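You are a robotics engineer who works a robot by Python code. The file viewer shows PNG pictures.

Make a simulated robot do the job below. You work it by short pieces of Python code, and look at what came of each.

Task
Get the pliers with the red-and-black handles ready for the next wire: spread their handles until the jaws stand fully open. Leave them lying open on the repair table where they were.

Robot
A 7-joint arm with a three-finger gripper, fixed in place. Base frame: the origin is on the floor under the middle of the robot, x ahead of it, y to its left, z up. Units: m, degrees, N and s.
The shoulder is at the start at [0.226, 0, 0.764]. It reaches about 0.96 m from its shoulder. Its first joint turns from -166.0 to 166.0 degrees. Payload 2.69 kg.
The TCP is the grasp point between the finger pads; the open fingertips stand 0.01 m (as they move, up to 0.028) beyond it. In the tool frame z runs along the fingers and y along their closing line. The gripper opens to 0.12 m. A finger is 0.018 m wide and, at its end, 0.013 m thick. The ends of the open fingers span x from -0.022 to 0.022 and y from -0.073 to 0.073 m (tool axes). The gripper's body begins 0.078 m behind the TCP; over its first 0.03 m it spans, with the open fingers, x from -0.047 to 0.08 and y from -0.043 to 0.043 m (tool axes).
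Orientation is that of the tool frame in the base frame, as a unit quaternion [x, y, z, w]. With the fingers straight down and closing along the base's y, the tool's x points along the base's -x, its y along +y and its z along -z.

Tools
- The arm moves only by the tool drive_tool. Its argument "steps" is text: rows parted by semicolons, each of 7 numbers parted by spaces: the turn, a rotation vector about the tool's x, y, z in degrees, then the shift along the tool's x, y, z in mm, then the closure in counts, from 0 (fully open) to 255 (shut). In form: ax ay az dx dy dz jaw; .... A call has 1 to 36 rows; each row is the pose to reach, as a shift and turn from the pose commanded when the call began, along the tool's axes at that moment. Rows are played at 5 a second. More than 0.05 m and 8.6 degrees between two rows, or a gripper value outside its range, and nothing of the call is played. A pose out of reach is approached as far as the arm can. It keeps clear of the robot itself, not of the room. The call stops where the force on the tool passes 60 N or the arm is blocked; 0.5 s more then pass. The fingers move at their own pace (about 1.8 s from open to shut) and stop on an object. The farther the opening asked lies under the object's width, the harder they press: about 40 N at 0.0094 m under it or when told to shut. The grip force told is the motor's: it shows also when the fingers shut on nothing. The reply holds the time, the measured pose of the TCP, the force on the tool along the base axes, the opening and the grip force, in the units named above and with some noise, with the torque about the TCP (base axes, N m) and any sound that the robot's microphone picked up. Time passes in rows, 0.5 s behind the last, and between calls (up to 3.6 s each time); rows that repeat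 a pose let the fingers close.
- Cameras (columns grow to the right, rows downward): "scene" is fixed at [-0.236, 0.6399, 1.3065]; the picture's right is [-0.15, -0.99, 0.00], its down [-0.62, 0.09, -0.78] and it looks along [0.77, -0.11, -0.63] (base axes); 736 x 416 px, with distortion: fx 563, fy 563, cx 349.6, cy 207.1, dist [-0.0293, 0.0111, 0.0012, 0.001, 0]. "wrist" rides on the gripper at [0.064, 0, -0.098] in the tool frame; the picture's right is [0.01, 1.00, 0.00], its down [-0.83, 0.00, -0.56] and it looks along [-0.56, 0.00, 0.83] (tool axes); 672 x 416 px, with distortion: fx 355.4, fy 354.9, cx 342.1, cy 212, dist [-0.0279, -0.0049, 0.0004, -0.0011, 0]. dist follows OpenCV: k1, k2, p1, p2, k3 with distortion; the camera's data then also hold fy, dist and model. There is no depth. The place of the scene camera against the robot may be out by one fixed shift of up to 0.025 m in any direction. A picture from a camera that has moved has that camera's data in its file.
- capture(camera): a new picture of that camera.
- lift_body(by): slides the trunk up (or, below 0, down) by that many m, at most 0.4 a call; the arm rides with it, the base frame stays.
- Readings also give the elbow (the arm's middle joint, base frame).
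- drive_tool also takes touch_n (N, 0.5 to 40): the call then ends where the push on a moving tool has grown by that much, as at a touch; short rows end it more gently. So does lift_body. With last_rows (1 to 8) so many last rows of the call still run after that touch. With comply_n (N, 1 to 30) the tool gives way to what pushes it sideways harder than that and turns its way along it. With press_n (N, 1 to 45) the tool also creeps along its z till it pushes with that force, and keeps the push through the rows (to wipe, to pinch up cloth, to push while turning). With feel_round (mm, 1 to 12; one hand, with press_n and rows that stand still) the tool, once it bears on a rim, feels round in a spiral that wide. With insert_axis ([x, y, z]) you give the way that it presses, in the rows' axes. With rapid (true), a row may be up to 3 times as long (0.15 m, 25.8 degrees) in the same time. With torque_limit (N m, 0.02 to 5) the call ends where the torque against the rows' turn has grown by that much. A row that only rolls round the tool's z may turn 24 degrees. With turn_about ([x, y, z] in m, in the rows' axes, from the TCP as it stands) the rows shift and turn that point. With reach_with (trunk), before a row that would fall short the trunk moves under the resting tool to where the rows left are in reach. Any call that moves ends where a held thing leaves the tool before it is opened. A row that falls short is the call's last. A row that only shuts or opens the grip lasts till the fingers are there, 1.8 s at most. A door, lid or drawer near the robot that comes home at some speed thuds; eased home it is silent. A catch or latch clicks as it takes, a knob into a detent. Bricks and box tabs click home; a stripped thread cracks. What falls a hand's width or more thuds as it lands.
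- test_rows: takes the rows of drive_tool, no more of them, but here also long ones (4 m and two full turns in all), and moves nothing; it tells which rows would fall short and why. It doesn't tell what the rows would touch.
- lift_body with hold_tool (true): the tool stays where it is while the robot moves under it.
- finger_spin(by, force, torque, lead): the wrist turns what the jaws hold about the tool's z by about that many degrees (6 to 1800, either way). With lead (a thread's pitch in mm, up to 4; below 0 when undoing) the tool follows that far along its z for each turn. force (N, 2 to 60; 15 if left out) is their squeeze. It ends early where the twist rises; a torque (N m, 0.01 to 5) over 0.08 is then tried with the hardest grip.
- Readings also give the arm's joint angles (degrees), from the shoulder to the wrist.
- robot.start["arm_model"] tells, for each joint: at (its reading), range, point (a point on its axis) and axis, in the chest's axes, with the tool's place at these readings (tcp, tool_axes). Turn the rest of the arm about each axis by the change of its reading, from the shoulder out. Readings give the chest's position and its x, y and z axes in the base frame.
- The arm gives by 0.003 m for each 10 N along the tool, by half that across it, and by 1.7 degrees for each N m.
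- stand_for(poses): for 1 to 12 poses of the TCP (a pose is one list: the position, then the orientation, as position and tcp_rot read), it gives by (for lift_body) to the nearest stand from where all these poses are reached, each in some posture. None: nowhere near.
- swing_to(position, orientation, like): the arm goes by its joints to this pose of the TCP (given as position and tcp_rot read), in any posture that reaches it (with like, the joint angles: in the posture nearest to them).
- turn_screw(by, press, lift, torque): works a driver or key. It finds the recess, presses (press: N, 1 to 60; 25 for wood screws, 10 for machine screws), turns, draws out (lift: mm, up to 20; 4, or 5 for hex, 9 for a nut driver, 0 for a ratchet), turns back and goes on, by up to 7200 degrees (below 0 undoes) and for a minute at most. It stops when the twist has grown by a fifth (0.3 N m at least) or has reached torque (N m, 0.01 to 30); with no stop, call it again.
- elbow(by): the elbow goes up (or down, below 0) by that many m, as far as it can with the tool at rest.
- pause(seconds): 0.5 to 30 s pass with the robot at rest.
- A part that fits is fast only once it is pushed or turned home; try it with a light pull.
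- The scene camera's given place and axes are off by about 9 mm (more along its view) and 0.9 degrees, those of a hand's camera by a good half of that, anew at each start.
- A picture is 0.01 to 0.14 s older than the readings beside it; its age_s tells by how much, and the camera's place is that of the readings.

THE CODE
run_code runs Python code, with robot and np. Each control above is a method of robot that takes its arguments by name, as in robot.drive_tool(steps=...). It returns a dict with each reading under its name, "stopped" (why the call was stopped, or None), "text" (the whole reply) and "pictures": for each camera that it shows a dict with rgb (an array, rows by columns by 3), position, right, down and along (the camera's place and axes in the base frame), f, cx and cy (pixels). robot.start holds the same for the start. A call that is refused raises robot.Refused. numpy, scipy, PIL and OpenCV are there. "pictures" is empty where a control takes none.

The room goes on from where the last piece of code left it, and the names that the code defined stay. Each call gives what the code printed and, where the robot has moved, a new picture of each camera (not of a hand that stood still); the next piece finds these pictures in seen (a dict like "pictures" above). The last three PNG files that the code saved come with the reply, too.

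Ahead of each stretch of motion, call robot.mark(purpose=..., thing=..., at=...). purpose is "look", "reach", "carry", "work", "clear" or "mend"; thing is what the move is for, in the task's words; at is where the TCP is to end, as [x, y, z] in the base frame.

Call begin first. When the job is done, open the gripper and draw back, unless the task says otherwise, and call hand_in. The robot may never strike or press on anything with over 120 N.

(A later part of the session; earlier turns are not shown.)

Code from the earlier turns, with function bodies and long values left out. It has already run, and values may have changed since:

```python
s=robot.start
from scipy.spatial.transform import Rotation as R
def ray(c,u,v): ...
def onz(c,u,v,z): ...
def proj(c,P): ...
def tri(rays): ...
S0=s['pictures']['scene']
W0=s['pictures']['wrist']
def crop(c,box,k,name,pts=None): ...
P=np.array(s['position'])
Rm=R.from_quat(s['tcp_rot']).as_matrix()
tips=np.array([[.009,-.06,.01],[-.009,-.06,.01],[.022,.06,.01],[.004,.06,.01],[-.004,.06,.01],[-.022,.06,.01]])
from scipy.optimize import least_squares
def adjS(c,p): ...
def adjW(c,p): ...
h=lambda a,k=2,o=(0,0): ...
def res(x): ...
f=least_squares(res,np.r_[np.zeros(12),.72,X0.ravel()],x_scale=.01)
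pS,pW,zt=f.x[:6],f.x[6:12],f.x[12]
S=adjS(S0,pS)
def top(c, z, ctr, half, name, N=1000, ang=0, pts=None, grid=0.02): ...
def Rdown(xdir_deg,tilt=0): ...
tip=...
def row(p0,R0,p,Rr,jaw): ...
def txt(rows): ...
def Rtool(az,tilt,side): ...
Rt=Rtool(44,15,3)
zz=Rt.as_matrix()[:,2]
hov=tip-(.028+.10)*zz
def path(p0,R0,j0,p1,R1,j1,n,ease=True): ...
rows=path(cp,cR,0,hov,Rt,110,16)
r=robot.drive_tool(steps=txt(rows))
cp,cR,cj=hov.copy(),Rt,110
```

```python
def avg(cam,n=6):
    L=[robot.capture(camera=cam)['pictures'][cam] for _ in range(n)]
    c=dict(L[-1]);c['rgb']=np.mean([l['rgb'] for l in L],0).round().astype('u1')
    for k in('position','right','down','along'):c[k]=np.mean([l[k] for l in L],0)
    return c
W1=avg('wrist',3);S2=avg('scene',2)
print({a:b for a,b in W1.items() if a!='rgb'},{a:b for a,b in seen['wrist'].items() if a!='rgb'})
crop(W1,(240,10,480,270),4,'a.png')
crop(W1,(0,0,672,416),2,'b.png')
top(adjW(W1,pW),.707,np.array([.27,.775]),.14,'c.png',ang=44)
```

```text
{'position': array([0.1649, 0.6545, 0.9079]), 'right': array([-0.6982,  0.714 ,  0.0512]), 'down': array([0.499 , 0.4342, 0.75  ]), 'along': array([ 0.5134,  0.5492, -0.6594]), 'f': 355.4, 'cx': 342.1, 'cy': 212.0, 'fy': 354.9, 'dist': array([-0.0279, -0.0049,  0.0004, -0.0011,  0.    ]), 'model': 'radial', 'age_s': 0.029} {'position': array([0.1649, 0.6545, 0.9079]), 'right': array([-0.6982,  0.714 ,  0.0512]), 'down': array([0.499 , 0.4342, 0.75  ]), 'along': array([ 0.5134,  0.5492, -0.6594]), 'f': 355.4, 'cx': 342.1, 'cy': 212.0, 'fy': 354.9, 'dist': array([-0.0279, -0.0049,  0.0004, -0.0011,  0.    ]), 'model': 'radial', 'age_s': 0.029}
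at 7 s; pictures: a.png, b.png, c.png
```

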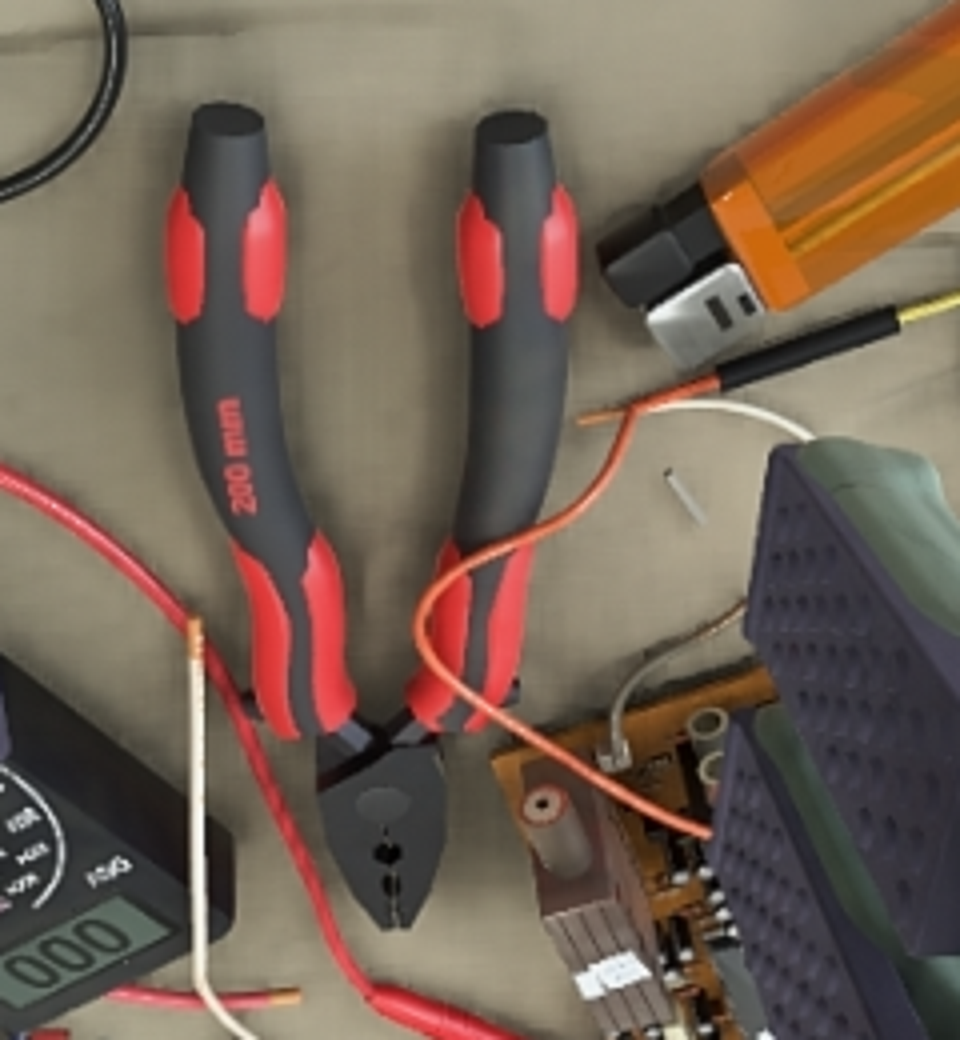

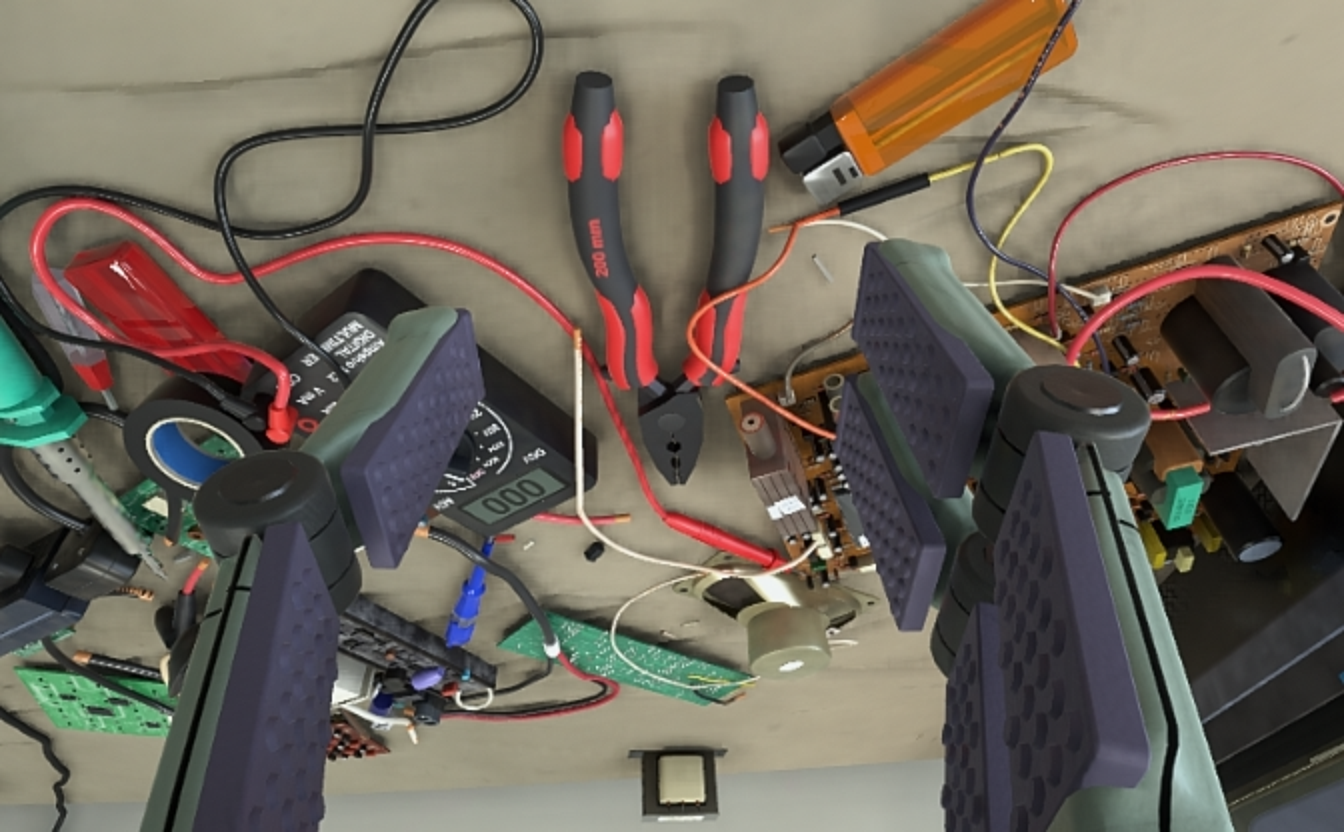

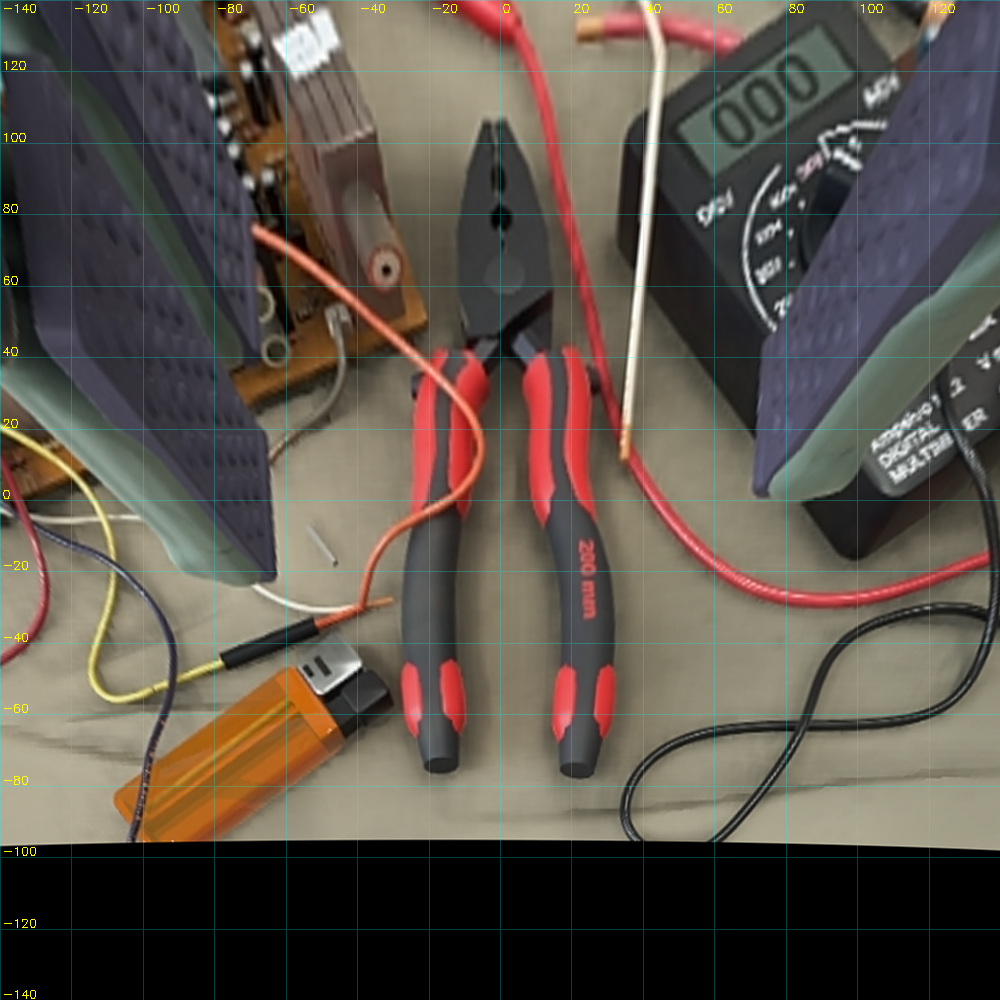

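```python
sc=lambda p:h(p,6,(120,270)); wc=lambda p:h(p,4,(240,10))
Q={'piv':(sc((372,320)),wc((384,803))),'hole1':(sc((320,288)),wc((388,853))),'hole2':(sc((288,267)),wc((391,884))),
'endR':(sc((860,578)),wc((229,119))),'endL':(sc((718,700)),wc((512,128))),'whitetip':(sc((617,341)),wc((195,620))),
'pinA':(sc((341,668)),wc((703,523))),'pinB':(sc((401,668)),wc((668,470))),'otip':(sc((497,647)),wc((580,420))),
'rtip':(sc((224,130)),wc((298,996))),'shrink':(sc((443,728)),wc((720,378))),'cross':(sc((1024,365)),h((368,128))),'cap':(sc((217,28)),h((594,551))),
'spk':(h((118,553)),h((792,665))),'coax':(sc((309,385)),wc((543,804)))}
names=list(Q);qs=np.array([Q[n][0] for n in names]);qw=np.array([Q[n][1] for n in names])
wt1=h([(468,311),(484,395),(866,243),(853,338),(845,377),(836,455)])
def toolpose(c):
    # tool pose from the camera's given pose (fixed mount)
    B0=np.stack([W0['right'],W0['down'],W0['along']],1);B=np.stack([c['right'],c['down'],c['along']],1)
    Rr=R.from_matrix(B@np.linalg.inv(B0)@Rm);off=Rm.T@(W0['position']-P)
    return c['position']-Rr.apply(off),Rr
p1,R1=toolpose(W1);print(p1,R1.as_quat())
def tipsat(w,z):
    t=tips.copy();t[:,1]=np.sign(t[:,1])*w/2;t[:,2]=z;return t
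def res2(x):
    S=adjS(S0,x[:6]);W=adjW(W1,x[6:12]);z=x[12]
    r=[res(x[:43])];Y=x[44:].reshape(-1,3)
    r+=[(proj(S,Y)-qs).ravel()/.5,(proj(W,Y)-qw).ravel()/.7,(Y[[6,7],2]-z-.001)/.001]
    r+=[(proj(W,p1+R1.apply(tipsat(.0682,x[43])))-wt1).ravel()/2]
    return np.concatenate(r)
Y0=np.array([tri([ray(S,*a),ray(adjW(W1,pW),*b)])[0] for a,b in zip(qs,qw)])
g=least_squares(res2,np.r_[f.x,.022,Y0.ravel()],x_scale=.01)
print(g.cost,g.x[:13],g.x[43]);print(np.sqrt(np.diag(np.linalg.inv(g.jac.T@g.jac)))[:13])
print(g.fun.round(1))
pS,pW,zt=g.x[:6],g.x[6:12],g.x[12];Y=dict(zip(names,g.x[44:].reshape(-1,3)))
for n in names:print(n,Y[n])
```

```text
[0.223  0.7197 0.8293] [-0.3696  0.9198  0.0725  0.1103]
12.001101981537538 [ 0.0261  0.0159 -0.0119  0.0048 -0.0192  0.0068  0.0057 -0.0033  0.0072
 -0.0026  0.0012 -0.0043  0.6977] 0.02465853741528269
[0.0028 0.004  0.0026 0.0041 0.0048 0.0042 0.0006 0.0006 0.0005 0.0046
 0.0042 0.0022 0.0017]
[ 1.6  1.  -0.7  0.4 -1.6  0.6  1.4 -0.8  1.8 -0.4  0.2 -0.6 -0.1 -0.4
  0.1  0.2 -0.  -0.5 -0.2  0.1  0.4 -0.1  0.   0.3 -0.3  0.2 -0.3  0.2
  0.6  0.2  0.1  0.  -0.1 -0.1 -0.2 -0.2  0.2  0.4  0.1 -0.5  0.3  0.3
  0.   0.   0.2  0.3  0.   0.  -0.7 -0.6  0.1  0.1 -0.1 -0.1 -0.2 -0.2
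  0.2  0.4  0.1 -0.3  0.2  0.3  0.   0.   0.1  0.2  0.   0.  -0.4 -0.5
 -0.1  0.1  0.2 -0.2 -0.2 -0.2  0.5 -0.1 -0.4 -0.  -0.1  0.   0.1 -0.1
 -0.   0.4  0.3 -0.1 -0.1 -0.4 -0.4  0.6  0.5 -0.3 -0.3  0.  -0.4  0.4
  0.4 -0.4 -0.   0.  -0.2 -0.   0.5  0.   0.1  0.1 -0.3  0.  -0.  -0.
  0.1 -0.  -0.   0.1  0.3  0.  -0.1 -0.1 -0.5  0.1  0.6 -0.  -0.3  0.2
 -0.3  0.   0.4 -0.2 -0.2  0.1 -0.1 -0.4  0.5 -0.   0.1  0.1 -0.1  0.6
  0.   0.4  0.6 -0.   0.  -0.4  0.3  0.1  0.1 -0.6 -0.1]
piv [0.3113 0.813  0.7134]
hole1 [0.3235 0.8258 0.712 ]
hole2 [0.3308 0.8337 0.712 ]
endR [0.2302 0.707  0.7086]
endL [0.2056 0.7359 0.7071]
whitetip [0.3052 0.7601 0.7043]
pinA [0.2307 0.8151 0.6988]
pinB [0.2284 0.8022 0.6985]
otip [0.2324 0.7836 0.6972]
rtip [0.3877 0.8572 0.7012]
shrink [0.2106 0.7919 0.7016]
cross [0.2858 0.6703 0.7035]
cap [0.4222 0.8629 0.7023]
spk [0.3925 0.9825 0.7443]
coax [0.2775 0.8193 0.7327]
at 7 s; pictures: none, as the robot has not moved
```

```python
piv=Y['piv'][:2];mid=(Y['endR']+Y['endL'])[:2]/2
ev=(piv-mid)/np.linalg.norm(piv-mid);eu=np.array([ev[1],-ev[0]]);az=np.degrees(np.arctan2(ev[1],ev[0]));print(az,np.linalg.norm(piv-mid))
top(adjW(W1,pW),.708,piv-.1*ev,.06,'a.png',ang=az,grid=.01)
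top(adjW(W1,pW),.700,piv-.04*ev,.12,'b.png',ang=az)
top(adjS(S0,pS),.700,piv-.04*ev,.12,'c.png',ang=az)
```

```text
44.40614657199608 0.1307371444578129
at 7 s; pictures: a.png, b.png, c.png
```

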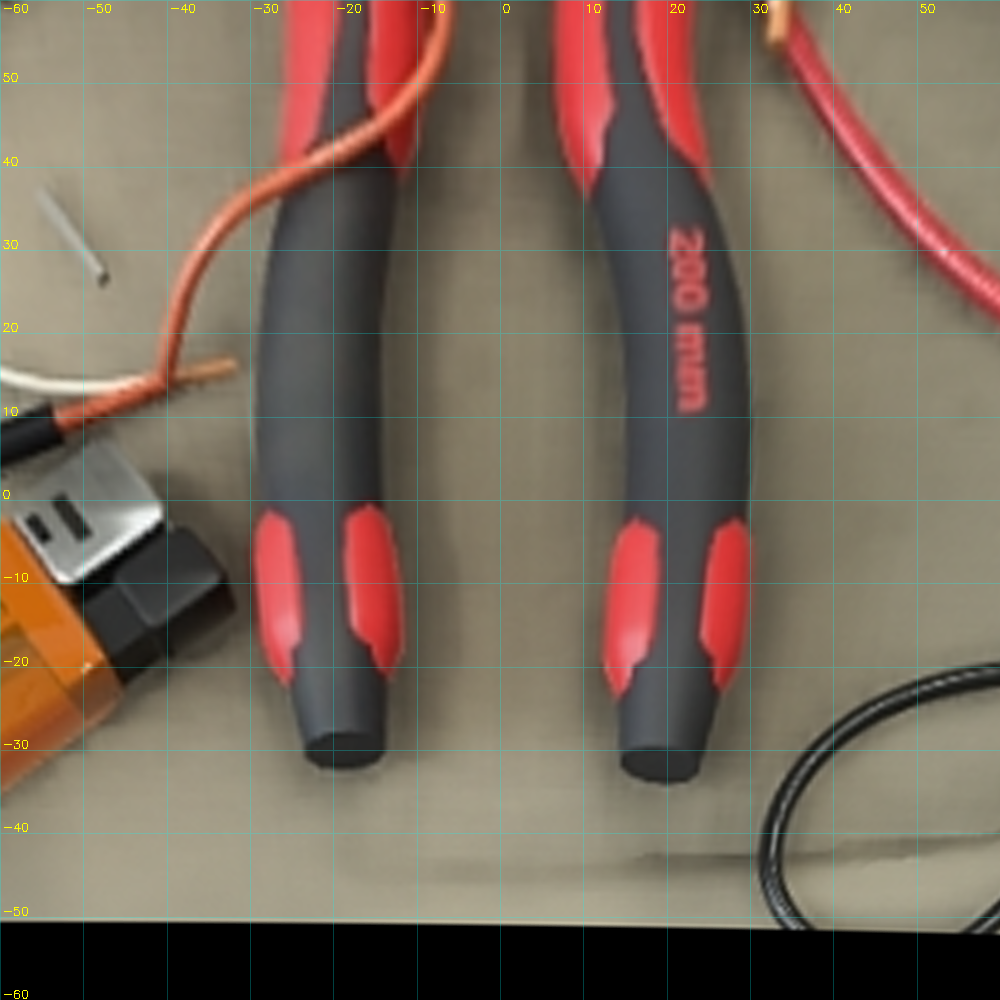

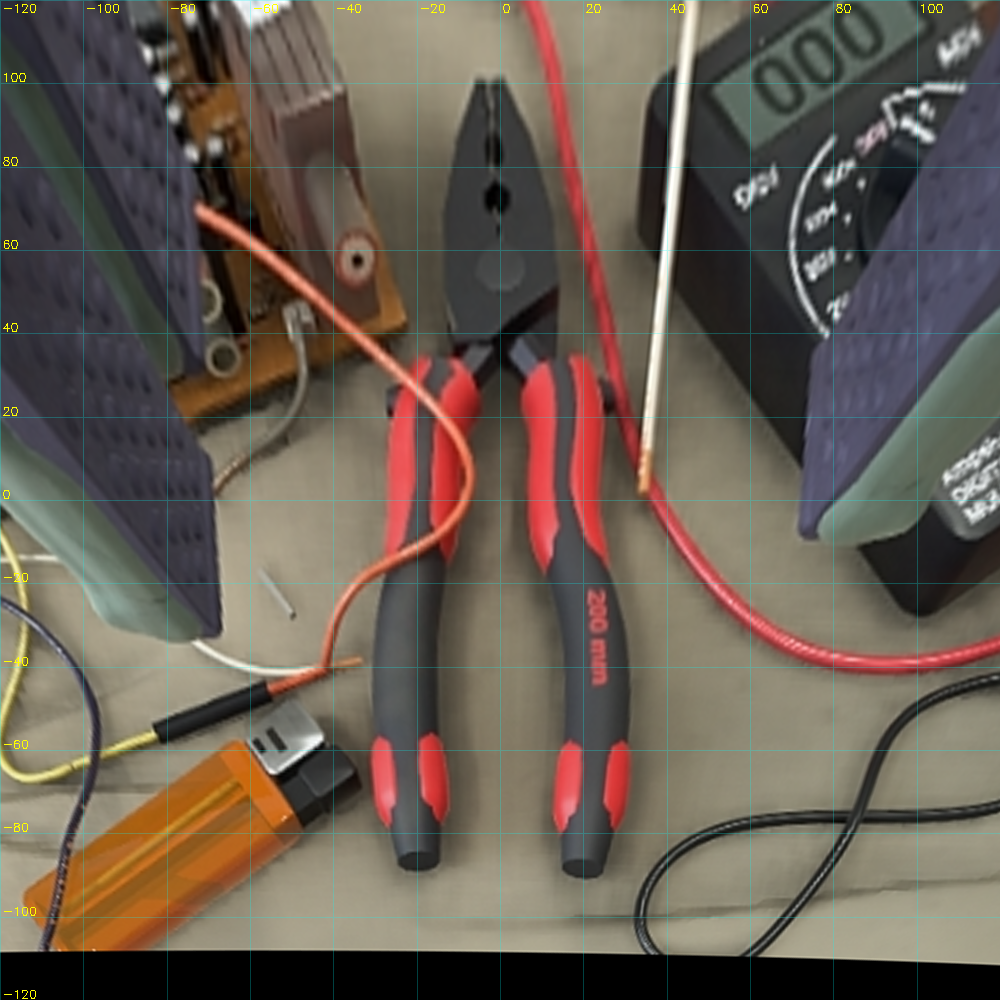

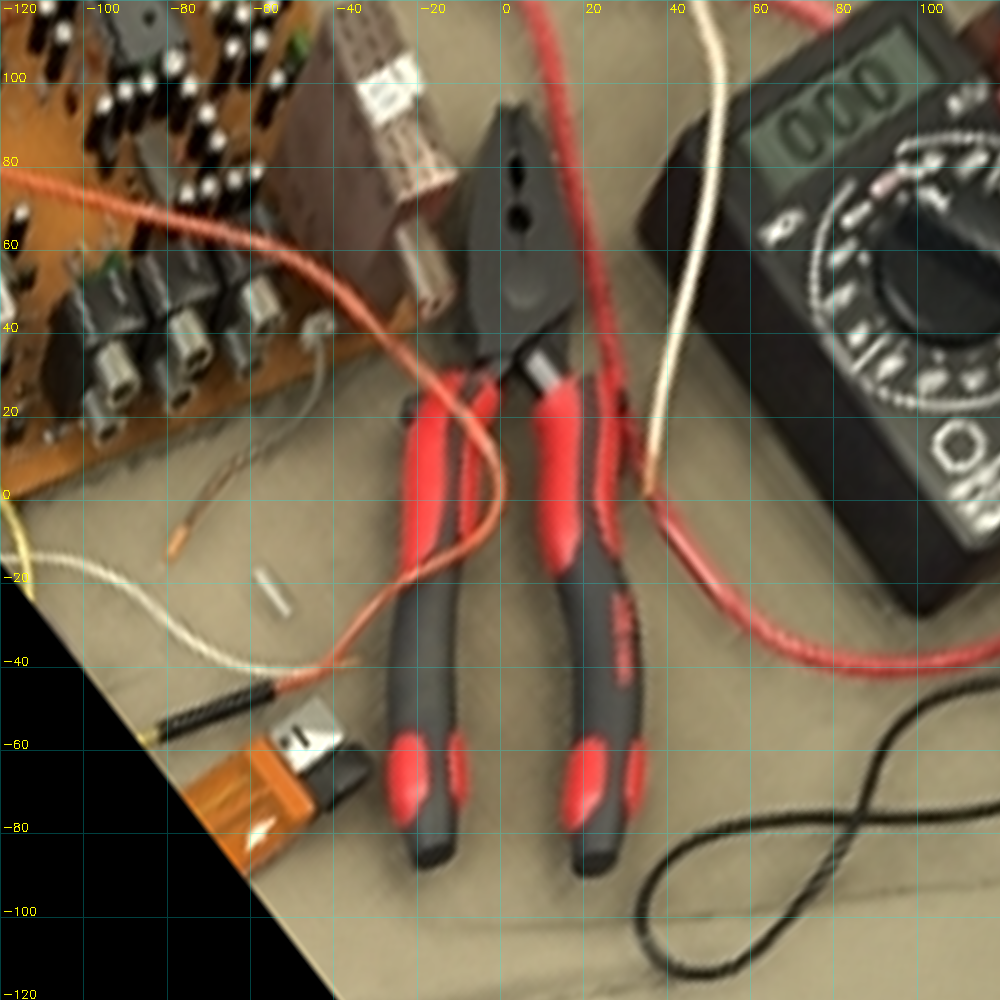

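```python
def uvz(u,v,z): return np.r_[piv+eu*u/1000+ev*v/1000,z]
def touv(p): return np.array([(p[:2]-piv)@eu*1000,(p[:2]-piv)@ev*1000,(p[2]-zt)*1000])
Rw=Rtool(az,12,4);zw=Rw.as_matrix()[:,2]
pre=uvz(1,-93,.733)-.027*zw; ins=uvz(1,-87,.7045)-.027*zw
rows=path(cp,cR,cj,pre,Rw,255,8)
print(robot.test_rows(steps=txt(rows+[row(cp,cR,ins,Rw,255)]))['text'])
t=robot.test_rows(steps=txt(rows+[row(cp,cR,ins,Rw,255)]))['text']
if 'every row' in t:
    robot.mark(purpose='reach',thing='gap between the handles of the pliers',at=[float(v) for v in ins])
    r=robot.drive_tool(steps=txt(rows));print(r['text'],pre)
    cp,cR,cj=pre.copy(),Rw,255
```

```text
every row is in reach
clock: 9.0
position: [0.2419, 0.7411, 0.7593]
tcp_rot: [-0.372, 0.921, 0.072, 0.085]
contact_force: [0.1, -0.5, -0.2]
wrist_torque: [0.02, 0.0, -0.04]
width: 0.0
finger_force: 32.7
joint angles: [-69.0, 95.4, -95.3, 43.4, -92.4, 82.0, -111.0]
elbow: [0.3218, 0.3489, 0.9821]
joints allow a turn about the tool's z of: [280.0, -60.0]
trunk travel left (down, up): [-0.531, 0.082]
chest position: [0.1258, -0.0021, 0.9511]
chest axes: [[1.0, 0.0, 0.0], [0.0, 1.0, 0.0], [0.0, 0.0, 1.0]] [0.2428 0.7419 0.7593]
at 9 s; pictures: scene, wrist
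```

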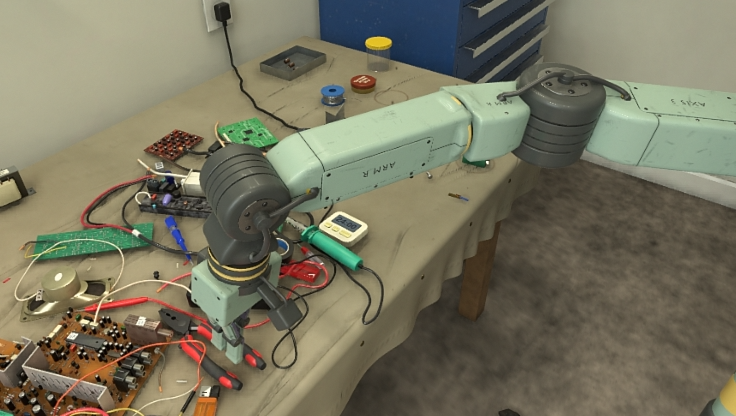

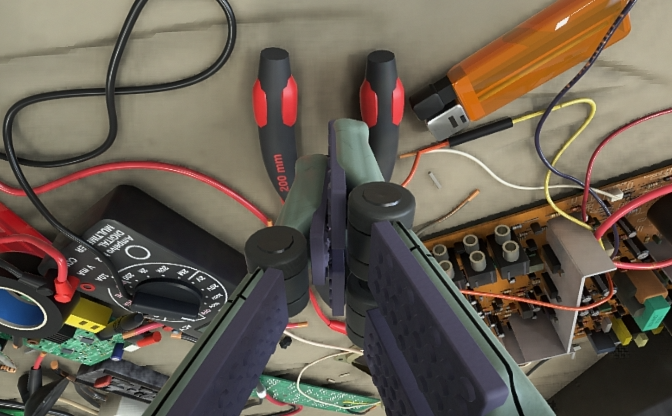

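```python
W2=seen['wrist'];S3=seen['scene'];p2,R2=toolpose(W2);print(p2,pre,np.degrees((R2.inv()*Rw).as_rotvec()))
tt=np.array([[.009,0,.027],[.009,-.013,.027],[.022,0,.027],[.022,.013,.027],[-.022,.013,.027]])
TT=p2+R2.apply(tt);print(np.array([touv(t) for t in TT]))
pts=np.r_[TT,[Y['endR'],Y['endL'],Y['pinA'],Y['pinB'],Y['otip']]]
crop(W2,(230,30,470,230),5,'a.png',proj(adjW(W2,pW),pts))
crop(S3,(170,290,300,410),8,'b.png',proj(adjS(S3,pS),pts))
top(adjW(W2,pW),.708,piv-.1*ev,.06,'c.png',ang=az,grid=.01)
```

```text
[0.2403 0.7411 0.7596] [0.2428 0.7419 0.7593] [0.0658 0.2297 0.0477]
[[  -0.3177 -104.0505   33.7405]
 [  12.6498 -104.0368   32.8214]
 [  -0.499  -116.7555   30.9927]
 [ -13.4665 -116.7692   31.9118]
 [ -12.8528  -73.7678   41.2123]]
at 9 s; pictures: a.png, b.png, c.png
```

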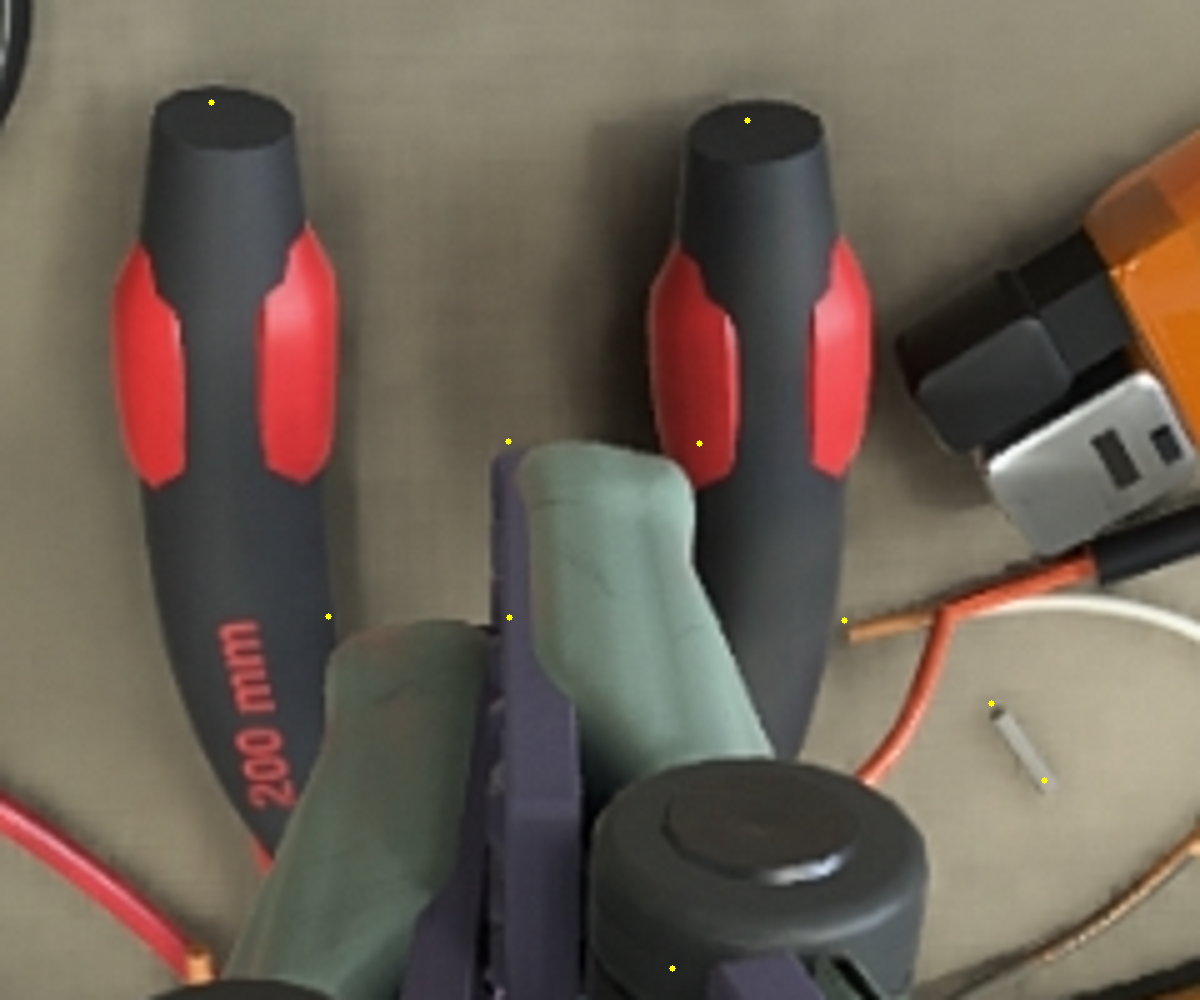

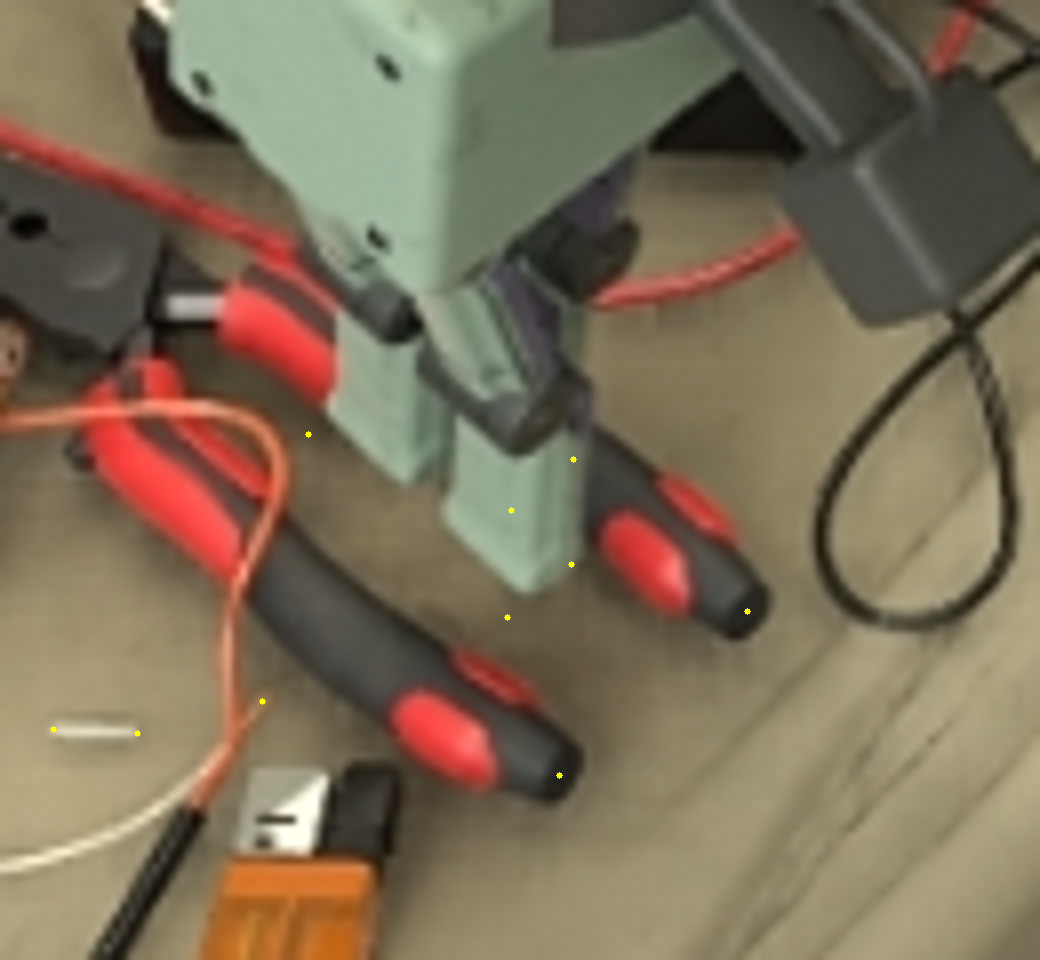

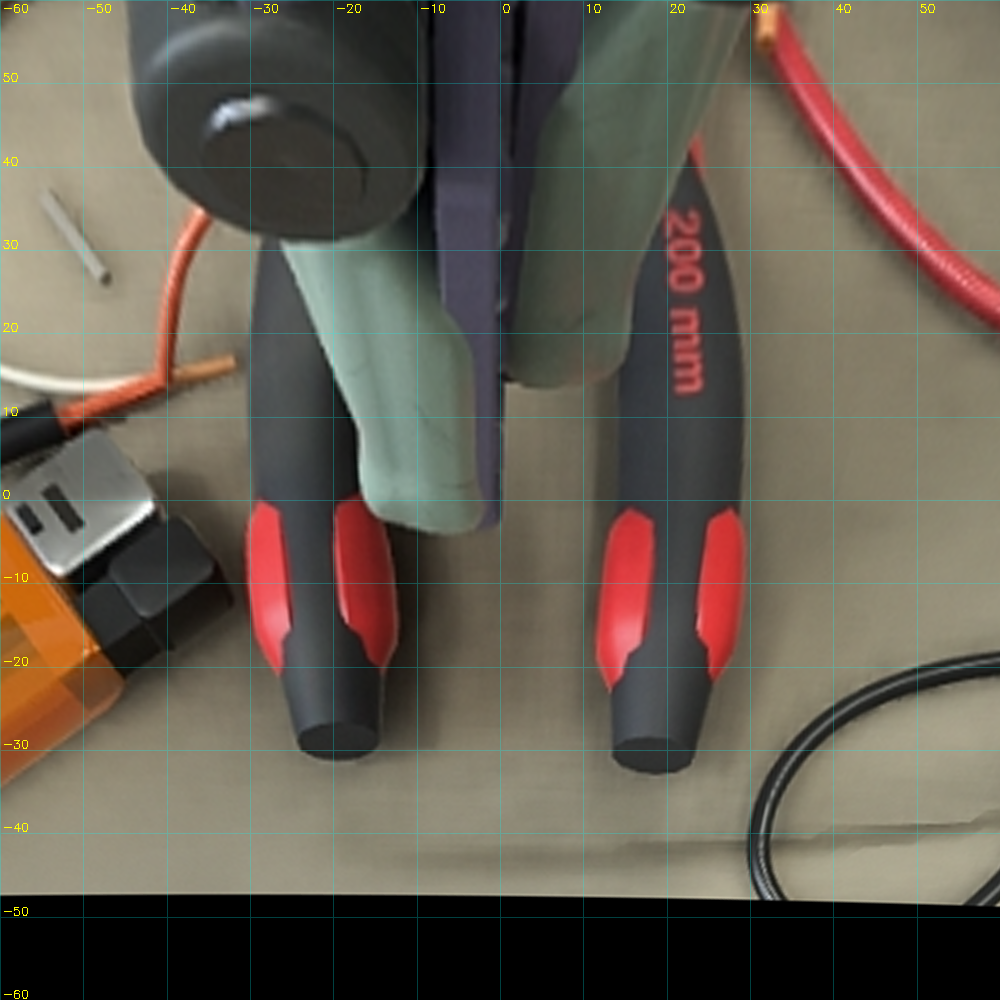

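```python
ins=uvz(1.5,-84.5,.7040)-.027*zw
rows=path(cp,cR,255,ins,Rw,255,8)
robot.mark(purpose='reach',thing='gap between the handles of the pliers',at=[float(v) for v in ins])
r=robot.drive_tool(steps=txt(rows),touch_n=7);print(r['text'],ins,r['stopped'])
```

```text
clock: 10.8
position: [0.2489, 0.7463, 0.7302]
tcp_rot: [-0.372, 0.921, 0.072, 0.085]
contact_force: [-0.7, 0.2, 0.6]
wrist_torque: [0.0, 0.03, 0.0]
width: 0.0
finger_force: 32.6
joint angles: [-70.0, 92.9, -96.1, 40.5, -93.1, 79.7, -112.7]
elbow: [0.3147, 0.3505, 0.9677]
joints allow a turn about the tool's z of: [280.0, -50.0]
trunk travel left (down, up): [-0.531, 0.082]
chest position: [0.1258, -0.0021, 0.9511]
chest axes: [[1.0, 0.0, -0.0001], [0.0, 1.0, 0.0], [0.0001, 0.0, 1.0]] [0.2493 0.7475 0.7303] None
at 11 s; pictures: scene, wrist
```

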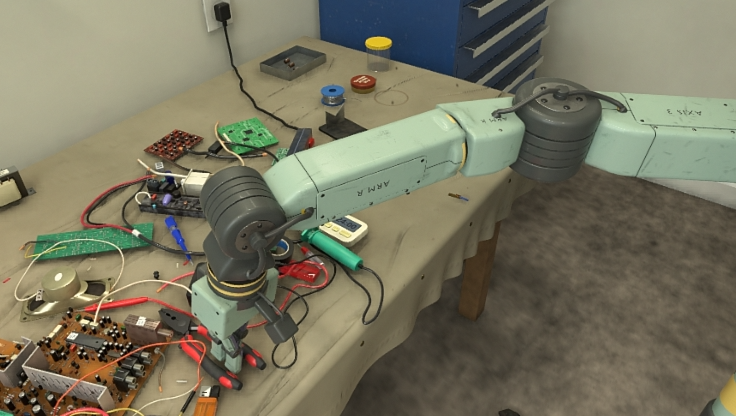

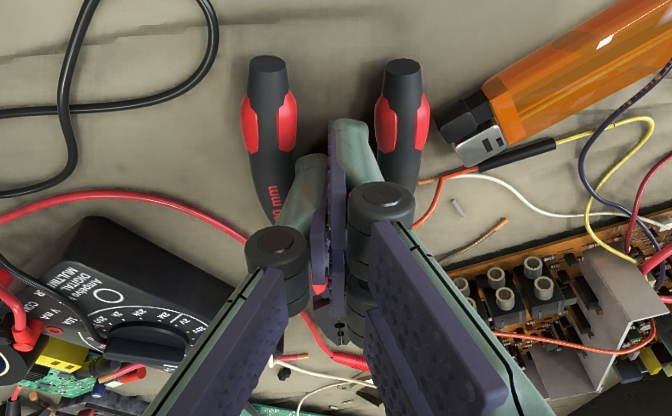

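```python
cp,cR,cj=ins.copy(),Rw,255
W3=seen['wrist'];S4=seen['scene'];p3,R3=toolpose(W3);print(p3,ins)
TT=p3+R3.apply(tt);print(np.array([touv(t) for t in TT]))
pts=np.r_[TT,[Y['endR'],Y['endL'],Y['pinA'],Y['pinB'],Y['otip'],Y['hole1'],Y['hole2']]]
crop(W3,(210,30,510,370),3,'a.png',proj(adjW(W3,pW),pts))
crop(S4,(170,290,300,410),8,'b.png',proj(adjS(S4,pS),pts))
top(adjW(W3,pW),.708,piv-.1*ev,.06,'c.png',ang=az,grid=.01)
```

```text
[0.2462 0.7471 0.7289] [0.2493 0.7475 0.7303]
[[  -0.4984  -95.6841    2.9514]
 [  12.4703  -95.6523    2.0516]
 [  -0.6572 -108.3918    0.215 ]
 [ -13.626  -108.4235    1.1148]
 [ -13.0887  -65.4127   10.3764]]
at 11 s; pictures: a.png, b.png, c.png
```

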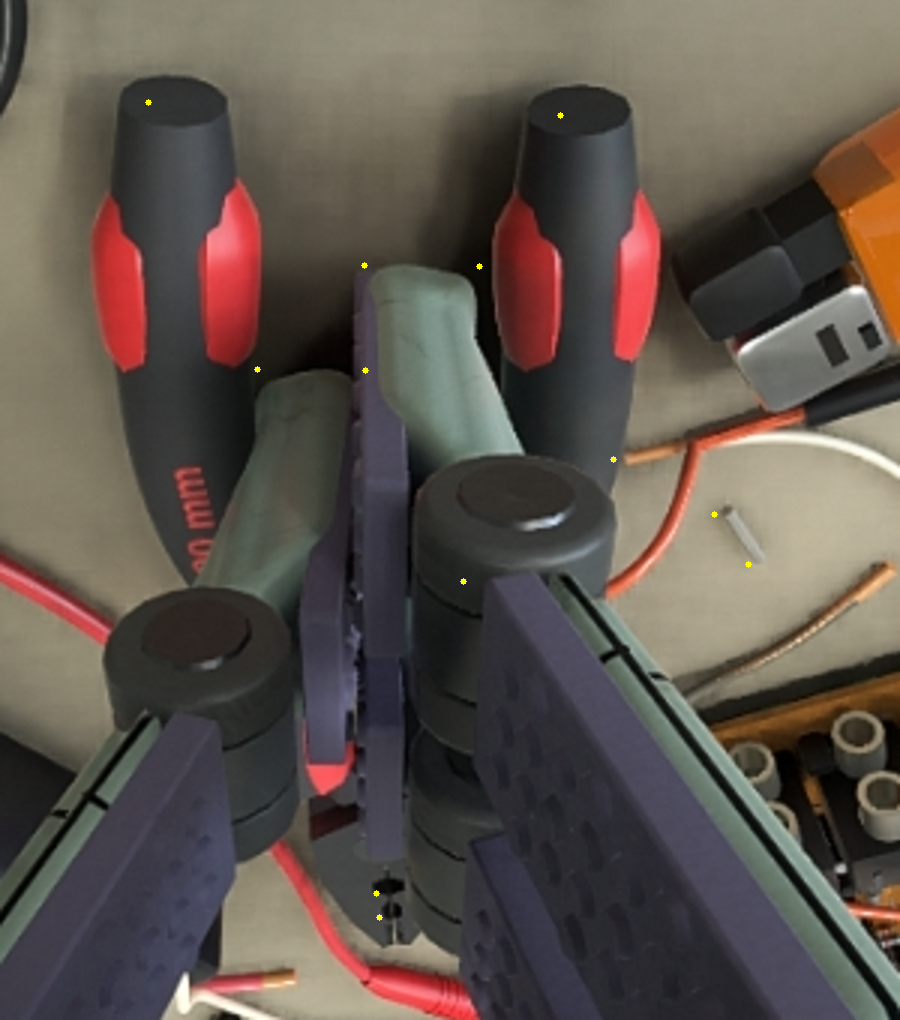

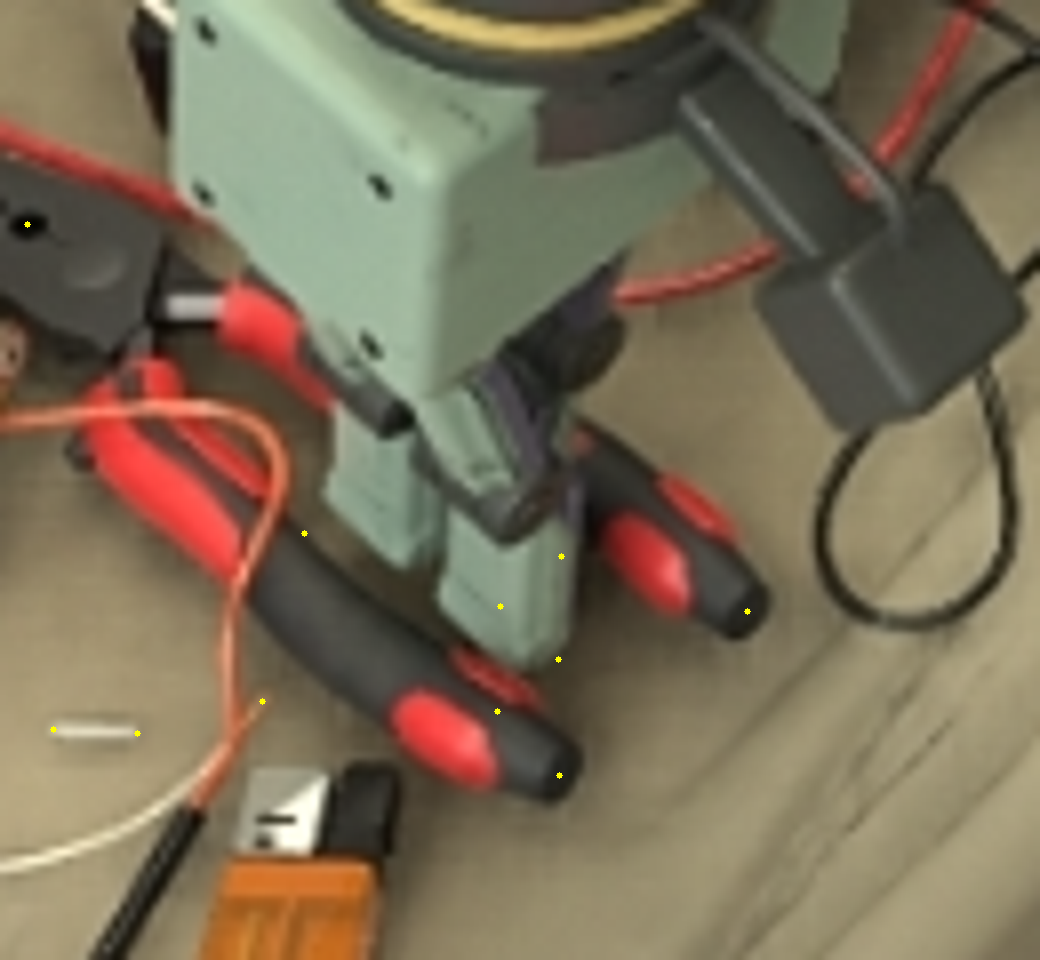

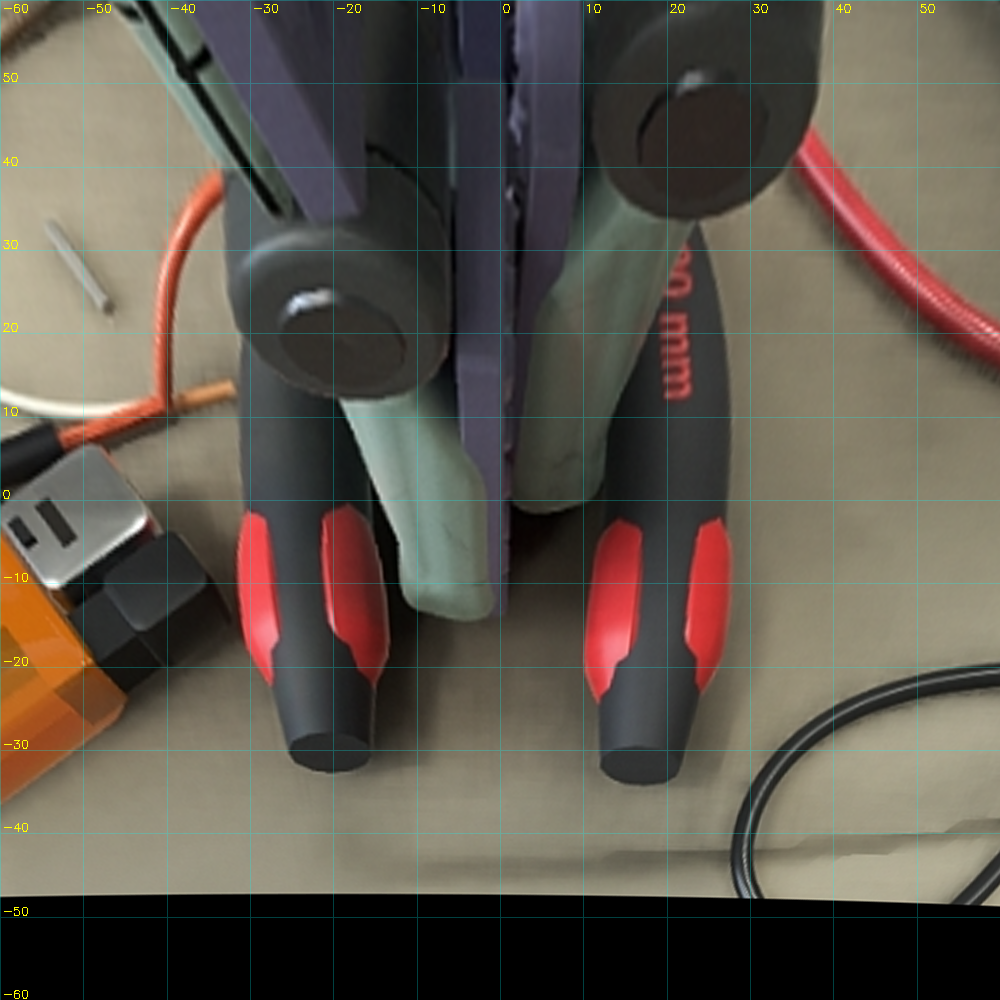

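```python
def tipz(w): return .028-(71-np.sqrt(71**2-(w/2-12.7)**2))/1000
def spread(w,du=0,dv=0,dz=0):
    side=np.interp(w,[0,32,70,120],[4,2.5,1.5,1])
    Rr=Rtool(az,12,side)
    return uvz(1.5+w/2+du,-84.5+dv,.7040+np.interp(w,[0,20],[0,.0005])+dz)-tipz(w)*Rr.as_matrix()[:,2],Rr,255*(1-w/120)
ps=[spread(w,du=-min(w/8,1.5)) for w in np.arange(4,33,4)]
rows=[row(cp,cR,*p) for p in ps]
print(robot.test_rows(steps=txt(rows))['text'])
robot.mark(purpose='work',thing='handles of the pliers (spread them)',at=[float(v) for v in ps[-1][0]])
r=robot.drive_tool(steps=txt(rows));print(r['text'],ps[-1][0],r['stopped'])
cp,cR,cj=ps[-1]
```

```text
every row is in reach
clock: 12.8
position: [0.2583, 0.7359, 0.7331]
tcp_rot: [-0.375, 0.921, 0.063, 0.088]
contact_force: [0.4, 1.8, -0.3]
wrist_torque: [0.0, 0.02, 0.0]
width: 0.0321
finger_force: 0.0
joint angles: [-67.6, 93.5, -96.4, 44.3, -93.1, 80.8, -111.6]
elbow: [0.3296, 0.346, 0.9714]
joints allow a turn about the tool's z of: [280.0, -60.0]
trunk travel left (down, up): [-0.531, 0.082]
chest position: [0.1258, -0.0021, 0.9511]
chest axes: [[1.0, 0.0, -0.0001], [0.0, 1.0, 0.0], [0.0001, 0.0, 1.0]] [0.2588 0.7375 0.7318] None
at 13 s; pictures: scene, wrist
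```

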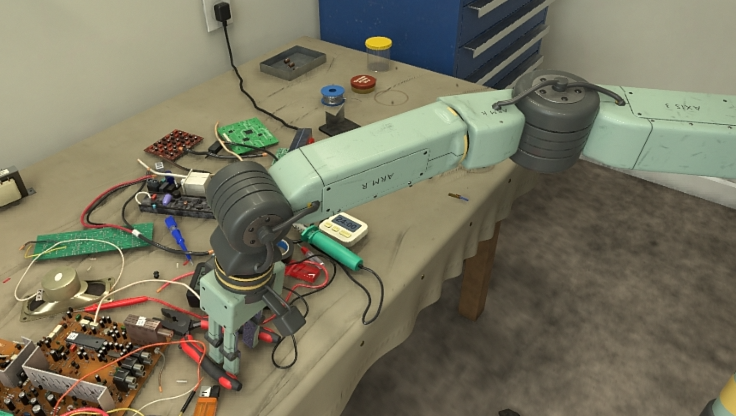

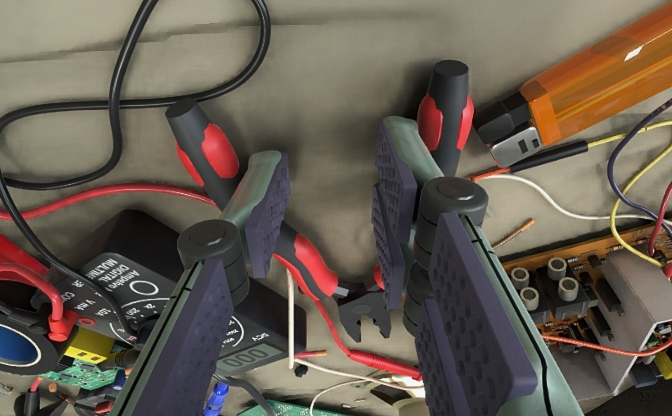

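```python
W4=seen['wrist'];S5=seen['scene']
crop(W4,(130,40,530,380),3,'a.png')
crop(S5,(140,280,310,410),7,'b.png')
top(adjW(W4,pW),.708,piv-.04*ev,.12,'c.png',ang=az)
```

```text
at 13 s; pictures: a.png, b.png, c.png
```

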